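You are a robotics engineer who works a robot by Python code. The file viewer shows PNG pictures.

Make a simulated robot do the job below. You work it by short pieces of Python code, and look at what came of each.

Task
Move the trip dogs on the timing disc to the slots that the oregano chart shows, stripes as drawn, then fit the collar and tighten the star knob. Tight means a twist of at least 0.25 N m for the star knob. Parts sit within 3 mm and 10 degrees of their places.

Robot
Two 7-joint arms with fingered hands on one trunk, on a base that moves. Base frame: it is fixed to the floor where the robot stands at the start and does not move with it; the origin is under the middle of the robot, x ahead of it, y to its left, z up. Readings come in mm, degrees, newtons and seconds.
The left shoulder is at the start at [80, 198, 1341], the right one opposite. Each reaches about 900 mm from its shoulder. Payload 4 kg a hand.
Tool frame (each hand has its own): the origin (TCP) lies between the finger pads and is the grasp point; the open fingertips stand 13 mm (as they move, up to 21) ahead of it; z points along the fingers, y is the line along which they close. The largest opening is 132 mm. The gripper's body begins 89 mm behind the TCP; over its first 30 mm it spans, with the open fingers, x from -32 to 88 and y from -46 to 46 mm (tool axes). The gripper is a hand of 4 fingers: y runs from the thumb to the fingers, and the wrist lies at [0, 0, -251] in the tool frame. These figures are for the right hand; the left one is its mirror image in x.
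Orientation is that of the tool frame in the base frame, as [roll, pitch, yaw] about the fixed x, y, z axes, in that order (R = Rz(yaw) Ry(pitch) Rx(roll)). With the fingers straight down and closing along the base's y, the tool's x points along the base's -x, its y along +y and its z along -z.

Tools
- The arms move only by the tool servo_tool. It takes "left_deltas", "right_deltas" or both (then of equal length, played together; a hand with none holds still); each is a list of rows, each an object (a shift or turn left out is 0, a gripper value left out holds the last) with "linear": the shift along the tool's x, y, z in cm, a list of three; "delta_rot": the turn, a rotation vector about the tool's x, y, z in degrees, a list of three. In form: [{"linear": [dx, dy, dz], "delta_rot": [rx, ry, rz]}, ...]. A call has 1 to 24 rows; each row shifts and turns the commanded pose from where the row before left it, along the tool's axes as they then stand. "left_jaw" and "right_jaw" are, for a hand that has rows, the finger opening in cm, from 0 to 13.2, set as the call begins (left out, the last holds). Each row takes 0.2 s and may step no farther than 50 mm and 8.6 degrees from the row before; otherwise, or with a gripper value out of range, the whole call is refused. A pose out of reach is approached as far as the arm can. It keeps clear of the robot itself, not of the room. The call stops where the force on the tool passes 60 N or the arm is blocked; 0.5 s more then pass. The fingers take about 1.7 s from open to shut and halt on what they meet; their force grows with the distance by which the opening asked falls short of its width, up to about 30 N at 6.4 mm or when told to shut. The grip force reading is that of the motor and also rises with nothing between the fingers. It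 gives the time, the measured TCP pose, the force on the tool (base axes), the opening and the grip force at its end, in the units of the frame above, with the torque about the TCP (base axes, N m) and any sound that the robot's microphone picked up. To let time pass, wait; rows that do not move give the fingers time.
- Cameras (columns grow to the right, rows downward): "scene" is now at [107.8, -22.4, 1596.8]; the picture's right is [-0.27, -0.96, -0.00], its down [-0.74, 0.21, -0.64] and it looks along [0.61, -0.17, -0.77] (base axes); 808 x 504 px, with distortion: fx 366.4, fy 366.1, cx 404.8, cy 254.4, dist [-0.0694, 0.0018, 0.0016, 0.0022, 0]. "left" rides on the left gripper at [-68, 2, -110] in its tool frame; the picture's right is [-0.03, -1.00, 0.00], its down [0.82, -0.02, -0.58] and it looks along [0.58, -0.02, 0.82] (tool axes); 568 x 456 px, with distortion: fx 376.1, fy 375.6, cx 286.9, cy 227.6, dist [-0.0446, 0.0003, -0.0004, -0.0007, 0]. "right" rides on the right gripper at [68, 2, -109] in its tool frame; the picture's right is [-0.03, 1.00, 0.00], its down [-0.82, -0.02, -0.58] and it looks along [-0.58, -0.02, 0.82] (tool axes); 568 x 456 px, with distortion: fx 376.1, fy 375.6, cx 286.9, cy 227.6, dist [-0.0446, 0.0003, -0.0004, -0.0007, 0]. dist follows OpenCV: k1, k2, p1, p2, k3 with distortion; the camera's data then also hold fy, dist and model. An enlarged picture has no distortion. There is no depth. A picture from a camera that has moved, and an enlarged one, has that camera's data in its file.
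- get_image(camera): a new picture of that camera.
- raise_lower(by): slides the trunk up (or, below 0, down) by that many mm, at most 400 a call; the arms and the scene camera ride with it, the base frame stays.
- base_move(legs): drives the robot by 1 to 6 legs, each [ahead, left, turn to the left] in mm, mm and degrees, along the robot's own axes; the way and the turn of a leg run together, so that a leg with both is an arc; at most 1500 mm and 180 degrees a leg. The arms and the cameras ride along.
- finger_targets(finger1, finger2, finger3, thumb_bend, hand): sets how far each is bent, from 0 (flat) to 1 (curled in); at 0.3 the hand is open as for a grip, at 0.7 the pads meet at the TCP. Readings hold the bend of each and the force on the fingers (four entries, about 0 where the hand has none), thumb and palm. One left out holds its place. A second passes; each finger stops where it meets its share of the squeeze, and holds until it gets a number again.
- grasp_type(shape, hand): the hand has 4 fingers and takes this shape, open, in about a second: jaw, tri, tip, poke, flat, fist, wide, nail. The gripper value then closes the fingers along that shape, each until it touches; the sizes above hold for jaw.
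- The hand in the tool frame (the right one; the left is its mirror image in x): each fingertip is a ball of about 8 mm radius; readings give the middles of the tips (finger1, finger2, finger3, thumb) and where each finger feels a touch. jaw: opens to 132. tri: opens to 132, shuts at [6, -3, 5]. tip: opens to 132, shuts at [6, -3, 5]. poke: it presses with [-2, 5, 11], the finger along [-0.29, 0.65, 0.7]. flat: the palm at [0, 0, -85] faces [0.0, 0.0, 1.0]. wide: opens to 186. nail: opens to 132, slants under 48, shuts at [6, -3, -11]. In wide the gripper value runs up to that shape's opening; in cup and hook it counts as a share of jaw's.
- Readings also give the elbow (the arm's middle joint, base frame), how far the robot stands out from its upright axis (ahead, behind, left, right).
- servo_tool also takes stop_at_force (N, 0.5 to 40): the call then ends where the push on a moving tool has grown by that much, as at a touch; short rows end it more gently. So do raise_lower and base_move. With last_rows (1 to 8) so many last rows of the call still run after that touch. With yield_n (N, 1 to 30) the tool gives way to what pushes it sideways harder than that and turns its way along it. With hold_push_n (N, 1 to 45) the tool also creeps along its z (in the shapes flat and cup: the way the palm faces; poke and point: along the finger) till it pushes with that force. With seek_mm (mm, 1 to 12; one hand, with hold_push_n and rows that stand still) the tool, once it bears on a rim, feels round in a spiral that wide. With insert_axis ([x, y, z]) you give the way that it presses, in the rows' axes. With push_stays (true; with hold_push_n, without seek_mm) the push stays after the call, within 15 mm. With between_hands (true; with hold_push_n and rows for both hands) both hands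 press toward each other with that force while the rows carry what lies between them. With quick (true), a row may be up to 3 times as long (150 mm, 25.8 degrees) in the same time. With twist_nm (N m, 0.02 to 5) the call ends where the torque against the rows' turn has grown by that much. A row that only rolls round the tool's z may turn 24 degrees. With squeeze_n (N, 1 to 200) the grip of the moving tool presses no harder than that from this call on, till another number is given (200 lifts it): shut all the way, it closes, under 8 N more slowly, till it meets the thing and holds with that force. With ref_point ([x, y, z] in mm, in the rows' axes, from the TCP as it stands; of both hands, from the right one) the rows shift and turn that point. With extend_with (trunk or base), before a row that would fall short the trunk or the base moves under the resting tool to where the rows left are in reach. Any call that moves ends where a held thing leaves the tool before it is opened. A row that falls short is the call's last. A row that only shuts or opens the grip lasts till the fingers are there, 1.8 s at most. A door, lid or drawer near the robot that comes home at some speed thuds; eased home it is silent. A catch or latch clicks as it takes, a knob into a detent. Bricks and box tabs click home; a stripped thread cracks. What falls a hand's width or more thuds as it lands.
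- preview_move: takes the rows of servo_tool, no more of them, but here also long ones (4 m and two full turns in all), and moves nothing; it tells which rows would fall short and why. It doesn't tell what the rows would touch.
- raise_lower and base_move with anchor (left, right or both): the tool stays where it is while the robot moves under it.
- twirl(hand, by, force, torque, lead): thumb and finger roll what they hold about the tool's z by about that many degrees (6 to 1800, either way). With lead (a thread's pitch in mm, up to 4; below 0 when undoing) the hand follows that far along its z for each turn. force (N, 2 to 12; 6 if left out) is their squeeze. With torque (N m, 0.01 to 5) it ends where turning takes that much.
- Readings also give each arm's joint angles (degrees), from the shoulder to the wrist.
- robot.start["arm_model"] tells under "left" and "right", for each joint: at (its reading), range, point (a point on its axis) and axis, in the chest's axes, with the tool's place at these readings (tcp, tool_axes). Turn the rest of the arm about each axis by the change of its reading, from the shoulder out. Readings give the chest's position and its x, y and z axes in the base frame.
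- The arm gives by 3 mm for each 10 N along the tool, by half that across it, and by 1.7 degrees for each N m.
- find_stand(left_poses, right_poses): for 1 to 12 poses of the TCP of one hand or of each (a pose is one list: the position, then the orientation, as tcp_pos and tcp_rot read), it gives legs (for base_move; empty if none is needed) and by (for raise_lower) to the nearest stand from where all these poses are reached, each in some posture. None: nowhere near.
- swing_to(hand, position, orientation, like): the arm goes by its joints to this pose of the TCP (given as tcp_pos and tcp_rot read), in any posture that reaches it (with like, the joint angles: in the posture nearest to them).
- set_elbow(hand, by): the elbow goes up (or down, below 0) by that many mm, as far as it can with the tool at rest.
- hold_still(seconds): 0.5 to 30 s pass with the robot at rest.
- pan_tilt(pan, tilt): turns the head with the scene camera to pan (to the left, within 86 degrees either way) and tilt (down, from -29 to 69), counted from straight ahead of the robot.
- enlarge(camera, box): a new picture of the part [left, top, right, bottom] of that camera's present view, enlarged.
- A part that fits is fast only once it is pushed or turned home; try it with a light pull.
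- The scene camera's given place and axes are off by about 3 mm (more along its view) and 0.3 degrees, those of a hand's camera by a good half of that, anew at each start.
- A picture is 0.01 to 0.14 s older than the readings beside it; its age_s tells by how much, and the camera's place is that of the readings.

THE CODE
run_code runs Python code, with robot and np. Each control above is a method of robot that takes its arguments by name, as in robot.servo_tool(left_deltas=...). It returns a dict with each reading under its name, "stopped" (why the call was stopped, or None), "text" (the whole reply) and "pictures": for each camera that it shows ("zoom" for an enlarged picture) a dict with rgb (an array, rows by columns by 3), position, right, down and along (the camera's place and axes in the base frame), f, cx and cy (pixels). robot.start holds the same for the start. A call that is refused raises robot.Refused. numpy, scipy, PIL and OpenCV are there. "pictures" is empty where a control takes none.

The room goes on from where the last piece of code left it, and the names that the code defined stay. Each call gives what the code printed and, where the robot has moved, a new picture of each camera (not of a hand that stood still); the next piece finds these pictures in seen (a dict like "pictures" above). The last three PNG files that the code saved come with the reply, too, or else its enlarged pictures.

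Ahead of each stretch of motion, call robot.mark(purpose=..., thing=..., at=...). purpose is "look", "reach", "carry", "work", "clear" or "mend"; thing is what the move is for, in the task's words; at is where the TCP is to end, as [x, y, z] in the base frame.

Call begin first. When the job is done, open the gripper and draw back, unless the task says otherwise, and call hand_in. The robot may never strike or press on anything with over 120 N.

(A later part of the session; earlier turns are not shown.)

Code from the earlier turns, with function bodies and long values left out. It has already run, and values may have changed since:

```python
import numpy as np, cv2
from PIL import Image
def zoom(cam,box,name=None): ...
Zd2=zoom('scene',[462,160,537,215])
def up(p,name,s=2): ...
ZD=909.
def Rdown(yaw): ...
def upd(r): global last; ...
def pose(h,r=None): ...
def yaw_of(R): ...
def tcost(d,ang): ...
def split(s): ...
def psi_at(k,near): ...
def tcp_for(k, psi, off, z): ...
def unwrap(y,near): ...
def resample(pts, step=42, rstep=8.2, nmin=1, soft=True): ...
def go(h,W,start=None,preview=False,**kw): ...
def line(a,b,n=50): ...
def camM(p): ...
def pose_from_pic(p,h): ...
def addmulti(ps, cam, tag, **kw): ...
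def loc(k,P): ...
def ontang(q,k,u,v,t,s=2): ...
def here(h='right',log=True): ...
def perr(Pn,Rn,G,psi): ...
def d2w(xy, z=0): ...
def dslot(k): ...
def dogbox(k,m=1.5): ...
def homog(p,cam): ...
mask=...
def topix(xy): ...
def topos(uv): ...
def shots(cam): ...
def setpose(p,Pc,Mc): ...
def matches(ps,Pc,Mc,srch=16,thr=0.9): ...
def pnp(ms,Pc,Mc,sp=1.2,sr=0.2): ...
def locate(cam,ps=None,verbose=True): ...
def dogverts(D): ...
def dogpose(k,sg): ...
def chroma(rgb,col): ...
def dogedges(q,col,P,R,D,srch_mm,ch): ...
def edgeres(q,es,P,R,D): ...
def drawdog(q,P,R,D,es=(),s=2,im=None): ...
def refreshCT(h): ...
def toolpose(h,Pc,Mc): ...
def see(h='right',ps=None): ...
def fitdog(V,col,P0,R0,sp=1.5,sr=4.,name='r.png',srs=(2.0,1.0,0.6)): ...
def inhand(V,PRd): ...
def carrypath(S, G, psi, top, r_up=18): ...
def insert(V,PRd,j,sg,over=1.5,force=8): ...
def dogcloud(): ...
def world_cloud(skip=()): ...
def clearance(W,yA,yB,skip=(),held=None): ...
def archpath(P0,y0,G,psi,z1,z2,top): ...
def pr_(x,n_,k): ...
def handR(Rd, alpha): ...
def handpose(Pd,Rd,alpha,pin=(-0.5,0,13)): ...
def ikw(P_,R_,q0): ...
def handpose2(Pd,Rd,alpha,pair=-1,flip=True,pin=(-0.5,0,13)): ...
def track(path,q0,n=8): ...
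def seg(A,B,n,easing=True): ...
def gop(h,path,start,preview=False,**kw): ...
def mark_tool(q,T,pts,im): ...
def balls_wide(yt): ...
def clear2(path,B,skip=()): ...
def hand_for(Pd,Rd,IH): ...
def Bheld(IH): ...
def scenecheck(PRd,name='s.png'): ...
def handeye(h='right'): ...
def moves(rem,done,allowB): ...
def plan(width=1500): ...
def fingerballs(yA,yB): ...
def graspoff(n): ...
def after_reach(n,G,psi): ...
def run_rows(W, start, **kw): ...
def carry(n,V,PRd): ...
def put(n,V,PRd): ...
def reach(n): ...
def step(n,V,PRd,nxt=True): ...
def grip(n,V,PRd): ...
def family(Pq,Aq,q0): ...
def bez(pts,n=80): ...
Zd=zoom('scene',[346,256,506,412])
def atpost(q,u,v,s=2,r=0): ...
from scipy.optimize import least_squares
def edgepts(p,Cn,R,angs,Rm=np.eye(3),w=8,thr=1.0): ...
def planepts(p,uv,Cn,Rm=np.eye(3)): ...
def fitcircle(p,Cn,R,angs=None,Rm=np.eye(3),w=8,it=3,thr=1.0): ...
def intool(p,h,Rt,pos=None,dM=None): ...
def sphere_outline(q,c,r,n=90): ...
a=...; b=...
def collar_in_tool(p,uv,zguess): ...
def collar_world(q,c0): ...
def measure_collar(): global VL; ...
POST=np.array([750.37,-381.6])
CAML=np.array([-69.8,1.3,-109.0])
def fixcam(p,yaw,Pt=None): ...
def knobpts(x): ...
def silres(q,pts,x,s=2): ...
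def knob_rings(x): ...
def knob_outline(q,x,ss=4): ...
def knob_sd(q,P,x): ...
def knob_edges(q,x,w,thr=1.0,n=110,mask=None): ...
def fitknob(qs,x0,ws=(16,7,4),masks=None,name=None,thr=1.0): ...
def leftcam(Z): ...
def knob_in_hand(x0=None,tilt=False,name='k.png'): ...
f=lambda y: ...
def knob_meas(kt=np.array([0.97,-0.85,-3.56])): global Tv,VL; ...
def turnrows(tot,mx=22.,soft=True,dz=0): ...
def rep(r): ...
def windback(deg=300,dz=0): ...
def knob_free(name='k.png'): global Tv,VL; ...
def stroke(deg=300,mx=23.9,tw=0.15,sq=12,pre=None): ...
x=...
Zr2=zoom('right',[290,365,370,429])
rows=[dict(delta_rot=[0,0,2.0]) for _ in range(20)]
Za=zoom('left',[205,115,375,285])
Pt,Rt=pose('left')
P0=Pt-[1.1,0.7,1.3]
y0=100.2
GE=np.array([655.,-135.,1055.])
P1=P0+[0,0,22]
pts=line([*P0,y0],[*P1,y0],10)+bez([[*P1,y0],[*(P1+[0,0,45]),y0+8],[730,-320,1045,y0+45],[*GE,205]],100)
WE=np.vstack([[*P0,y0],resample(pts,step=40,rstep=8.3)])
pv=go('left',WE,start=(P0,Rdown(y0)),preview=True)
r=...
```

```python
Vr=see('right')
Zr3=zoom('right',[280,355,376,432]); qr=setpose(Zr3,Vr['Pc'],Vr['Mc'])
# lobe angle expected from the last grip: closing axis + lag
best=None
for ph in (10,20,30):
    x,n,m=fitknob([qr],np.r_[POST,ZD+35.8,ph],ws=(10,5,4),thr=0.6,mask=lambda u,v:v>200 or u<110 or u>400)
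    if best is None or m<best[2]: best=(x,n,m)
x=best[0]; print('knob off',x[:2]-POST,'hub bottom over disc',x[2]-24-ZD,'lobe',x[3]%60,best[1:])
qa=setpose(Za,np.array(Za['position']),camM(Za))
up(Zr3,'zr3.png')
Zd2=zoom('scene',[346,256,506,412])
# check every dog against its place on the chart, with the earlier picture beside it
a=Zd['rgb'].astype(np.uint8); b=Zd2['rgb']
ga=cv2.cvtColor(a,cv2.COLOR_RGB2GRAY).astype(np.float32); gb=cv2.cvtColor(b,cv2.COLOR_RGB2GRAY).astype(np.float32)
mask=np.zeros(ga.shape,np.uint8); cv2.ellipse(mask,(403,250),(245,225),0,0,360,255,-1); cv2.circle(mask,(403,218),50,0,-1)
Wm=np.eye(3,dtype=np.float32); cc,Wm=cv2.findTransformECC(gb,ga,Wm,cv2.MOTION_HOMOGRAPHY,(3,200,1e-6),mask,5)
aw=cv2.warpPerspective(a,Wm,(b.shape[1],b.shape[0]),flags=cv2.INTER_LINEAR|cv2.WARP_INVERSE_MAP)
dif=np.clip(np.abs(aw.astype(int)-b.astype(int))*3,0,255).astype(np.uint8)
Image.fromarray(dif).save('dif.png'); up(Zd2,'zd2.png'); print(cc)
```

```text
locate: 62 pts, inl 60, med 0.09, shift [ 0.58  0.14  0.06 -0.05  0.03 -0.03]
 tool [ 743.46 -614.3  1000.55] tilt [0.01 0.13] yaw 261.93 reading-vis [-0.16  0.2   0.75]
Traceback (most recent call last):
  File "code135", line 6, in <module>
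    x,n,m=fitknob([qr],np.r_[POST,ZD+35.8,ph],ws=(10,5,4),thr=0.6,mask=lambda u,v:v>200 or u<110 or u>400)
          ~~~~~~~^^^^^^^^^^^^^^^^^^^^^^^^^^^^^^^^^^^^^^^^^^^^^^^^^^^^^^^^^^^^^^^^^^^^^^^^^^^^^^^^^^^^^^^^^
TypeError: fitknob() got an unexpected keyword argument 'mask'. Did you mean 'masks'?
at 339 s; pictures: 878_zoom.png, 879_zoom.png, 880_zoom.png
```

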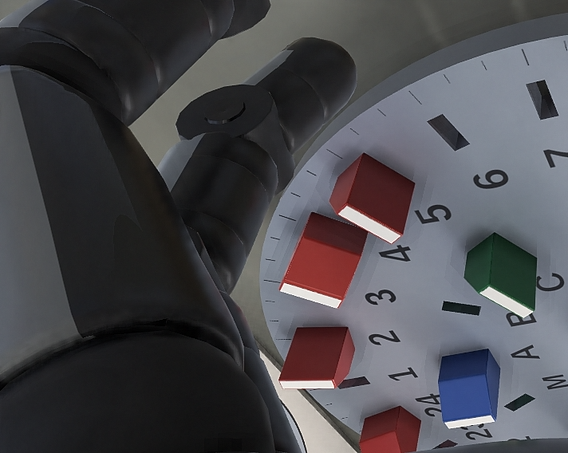

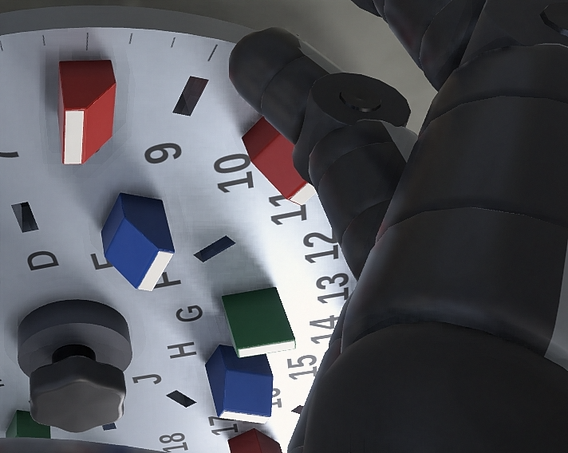

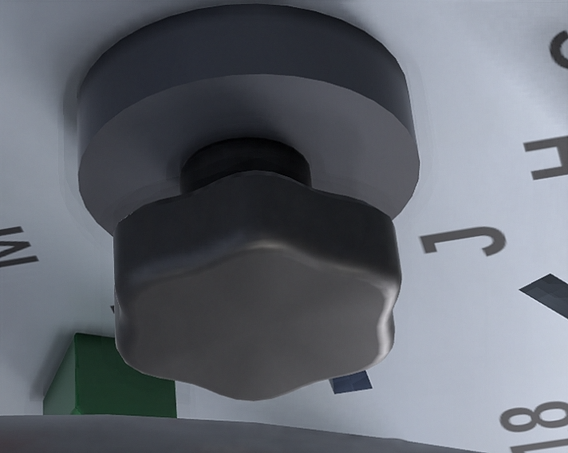

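```python
x,n,m=fitknob([qr],np.r_[POST,ZD+35.8,22],ws=(10,5,4),thr=0.6)
# keep the knob on the post's axis and fit height and lobe angle only
E=knob_edges(qr,x,4,0.6); f=lambda y:knob_sd(qr,E,np.r_[POST+[0.05,-0.2],y])
s=least_squares(f,x[2:],loss='cauchy',f_scale=0.12,jac=lambda y:np.array([(f(y+e)-f(y-e))/0.1 for e in np.eye(2)*0.05]).T)
print('free',x[:2]-POST,x[2]-24-ZD,x[3]%60,n,m,'| on axis: hub bottom',s.x[0]-24-ZD,'lobe',s.x[1]%60)
# lobe angle in the last grip, from the picture taken then
SP=np.array([(440,169),(500,163),(560,147),(240,405),(220,460),(212,510),(225,570),(260,605),(440,748),(485,753),(540,742),(600,729),(660,727),(818,598),(835,560),(858,527)],float)
Mz=camM(Za); Rz=Rdown(100.9); qa=setpose(Za,np.r_[POST,ZD+35.6-2.8]+Rz@CAML,Mz); Pp=(SP+.5)/2-.5
f=lambda y:knob_sd(qa,Pp,y)
s2=least_squares(f,np.r_[POST,ZD+35.6,20],jac=lambda y:np.array([(f(y+e)-f(y-e))/0.1 for e in np.eye(4)*0.05]).T); print('lobe when tight',s2.x[3]%60,np.abs(s2.fun).max())
Zd2=zoom('scene',[346,256,506,412])
a=Zd['rgb'].astype(np.uint8); b=Zd2['rgb']
ga=cv2.cvtColor(a,cv2.COLOR_RGB2GRAY).astype(np.float32); gb=cv2.cvtColor(b,cv2.COLOR_RGB2GRAY).astype(np.float32)
mask=np.zeros(ga.shape,np.uint8); cv2.ellipse(mask,(403,250),(245,225),0,0,360,255,-1); cv2.circle(mask,(403,218),60,0,-1)
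Wm=np.eye(3,dtype=np.float32); cc,Wm=cv2.findTransformECC(gb,ga,Wm,cv2.MOTION_HOMOGRAPHY,(3,200,1e-6),mask,5)
aw=cv2.warpPerspective(a,Wm,(b.shape[1],b.shape[0]),flags=cv2.INTER_LINEAR|cv2.WARP_INVERSE_MAP)
dif=np.clip(np.abs(aw.astype(int)-b.astype(int))*3,0,255).astype(np.uint8)
Image.fromarray(dif).save('dif.png'); up(Zd2,'zd2.png'); print(cc)
```

```text
free [-0.13 -3.73] 13.667940738011339 22.43291025860696 105 0.089 | on axis: hub bottom 11.893154126815148 lobe 21.971846068540163
lobe when tight 22.683098921250156 0.27018617396770744
0.9940661213012836
at 339 s; pictures: dif.png, zd2.png
```

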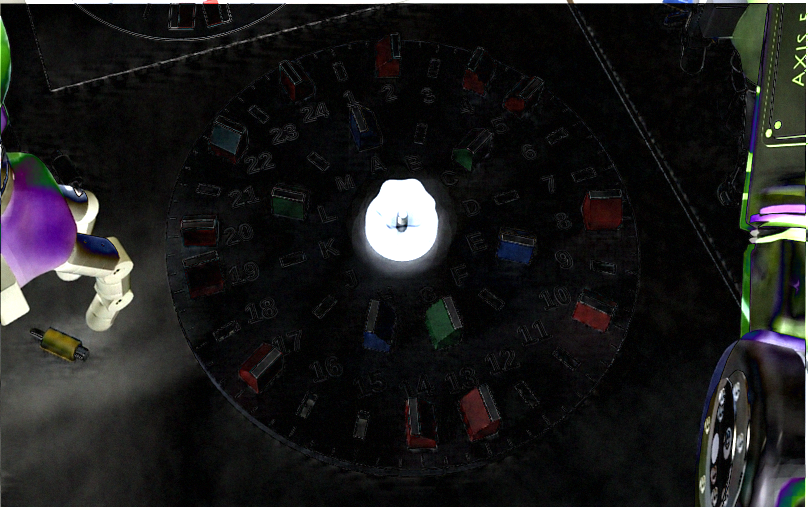

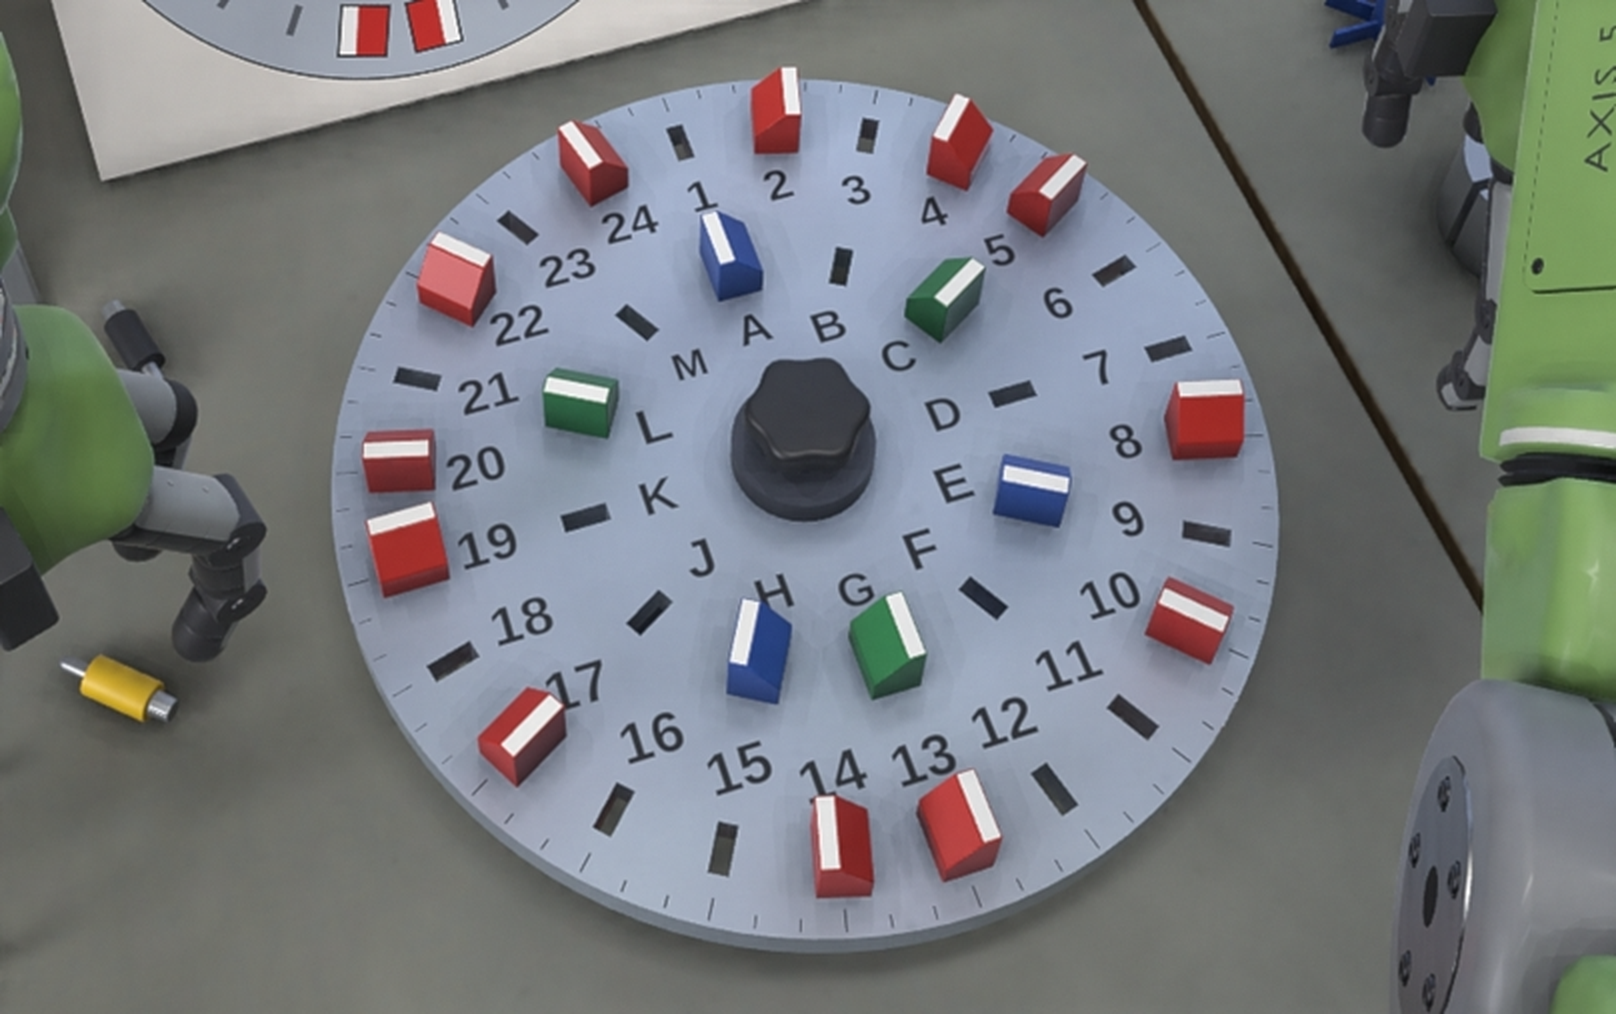

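Request:
hand_in()

```text
Handed in.
```

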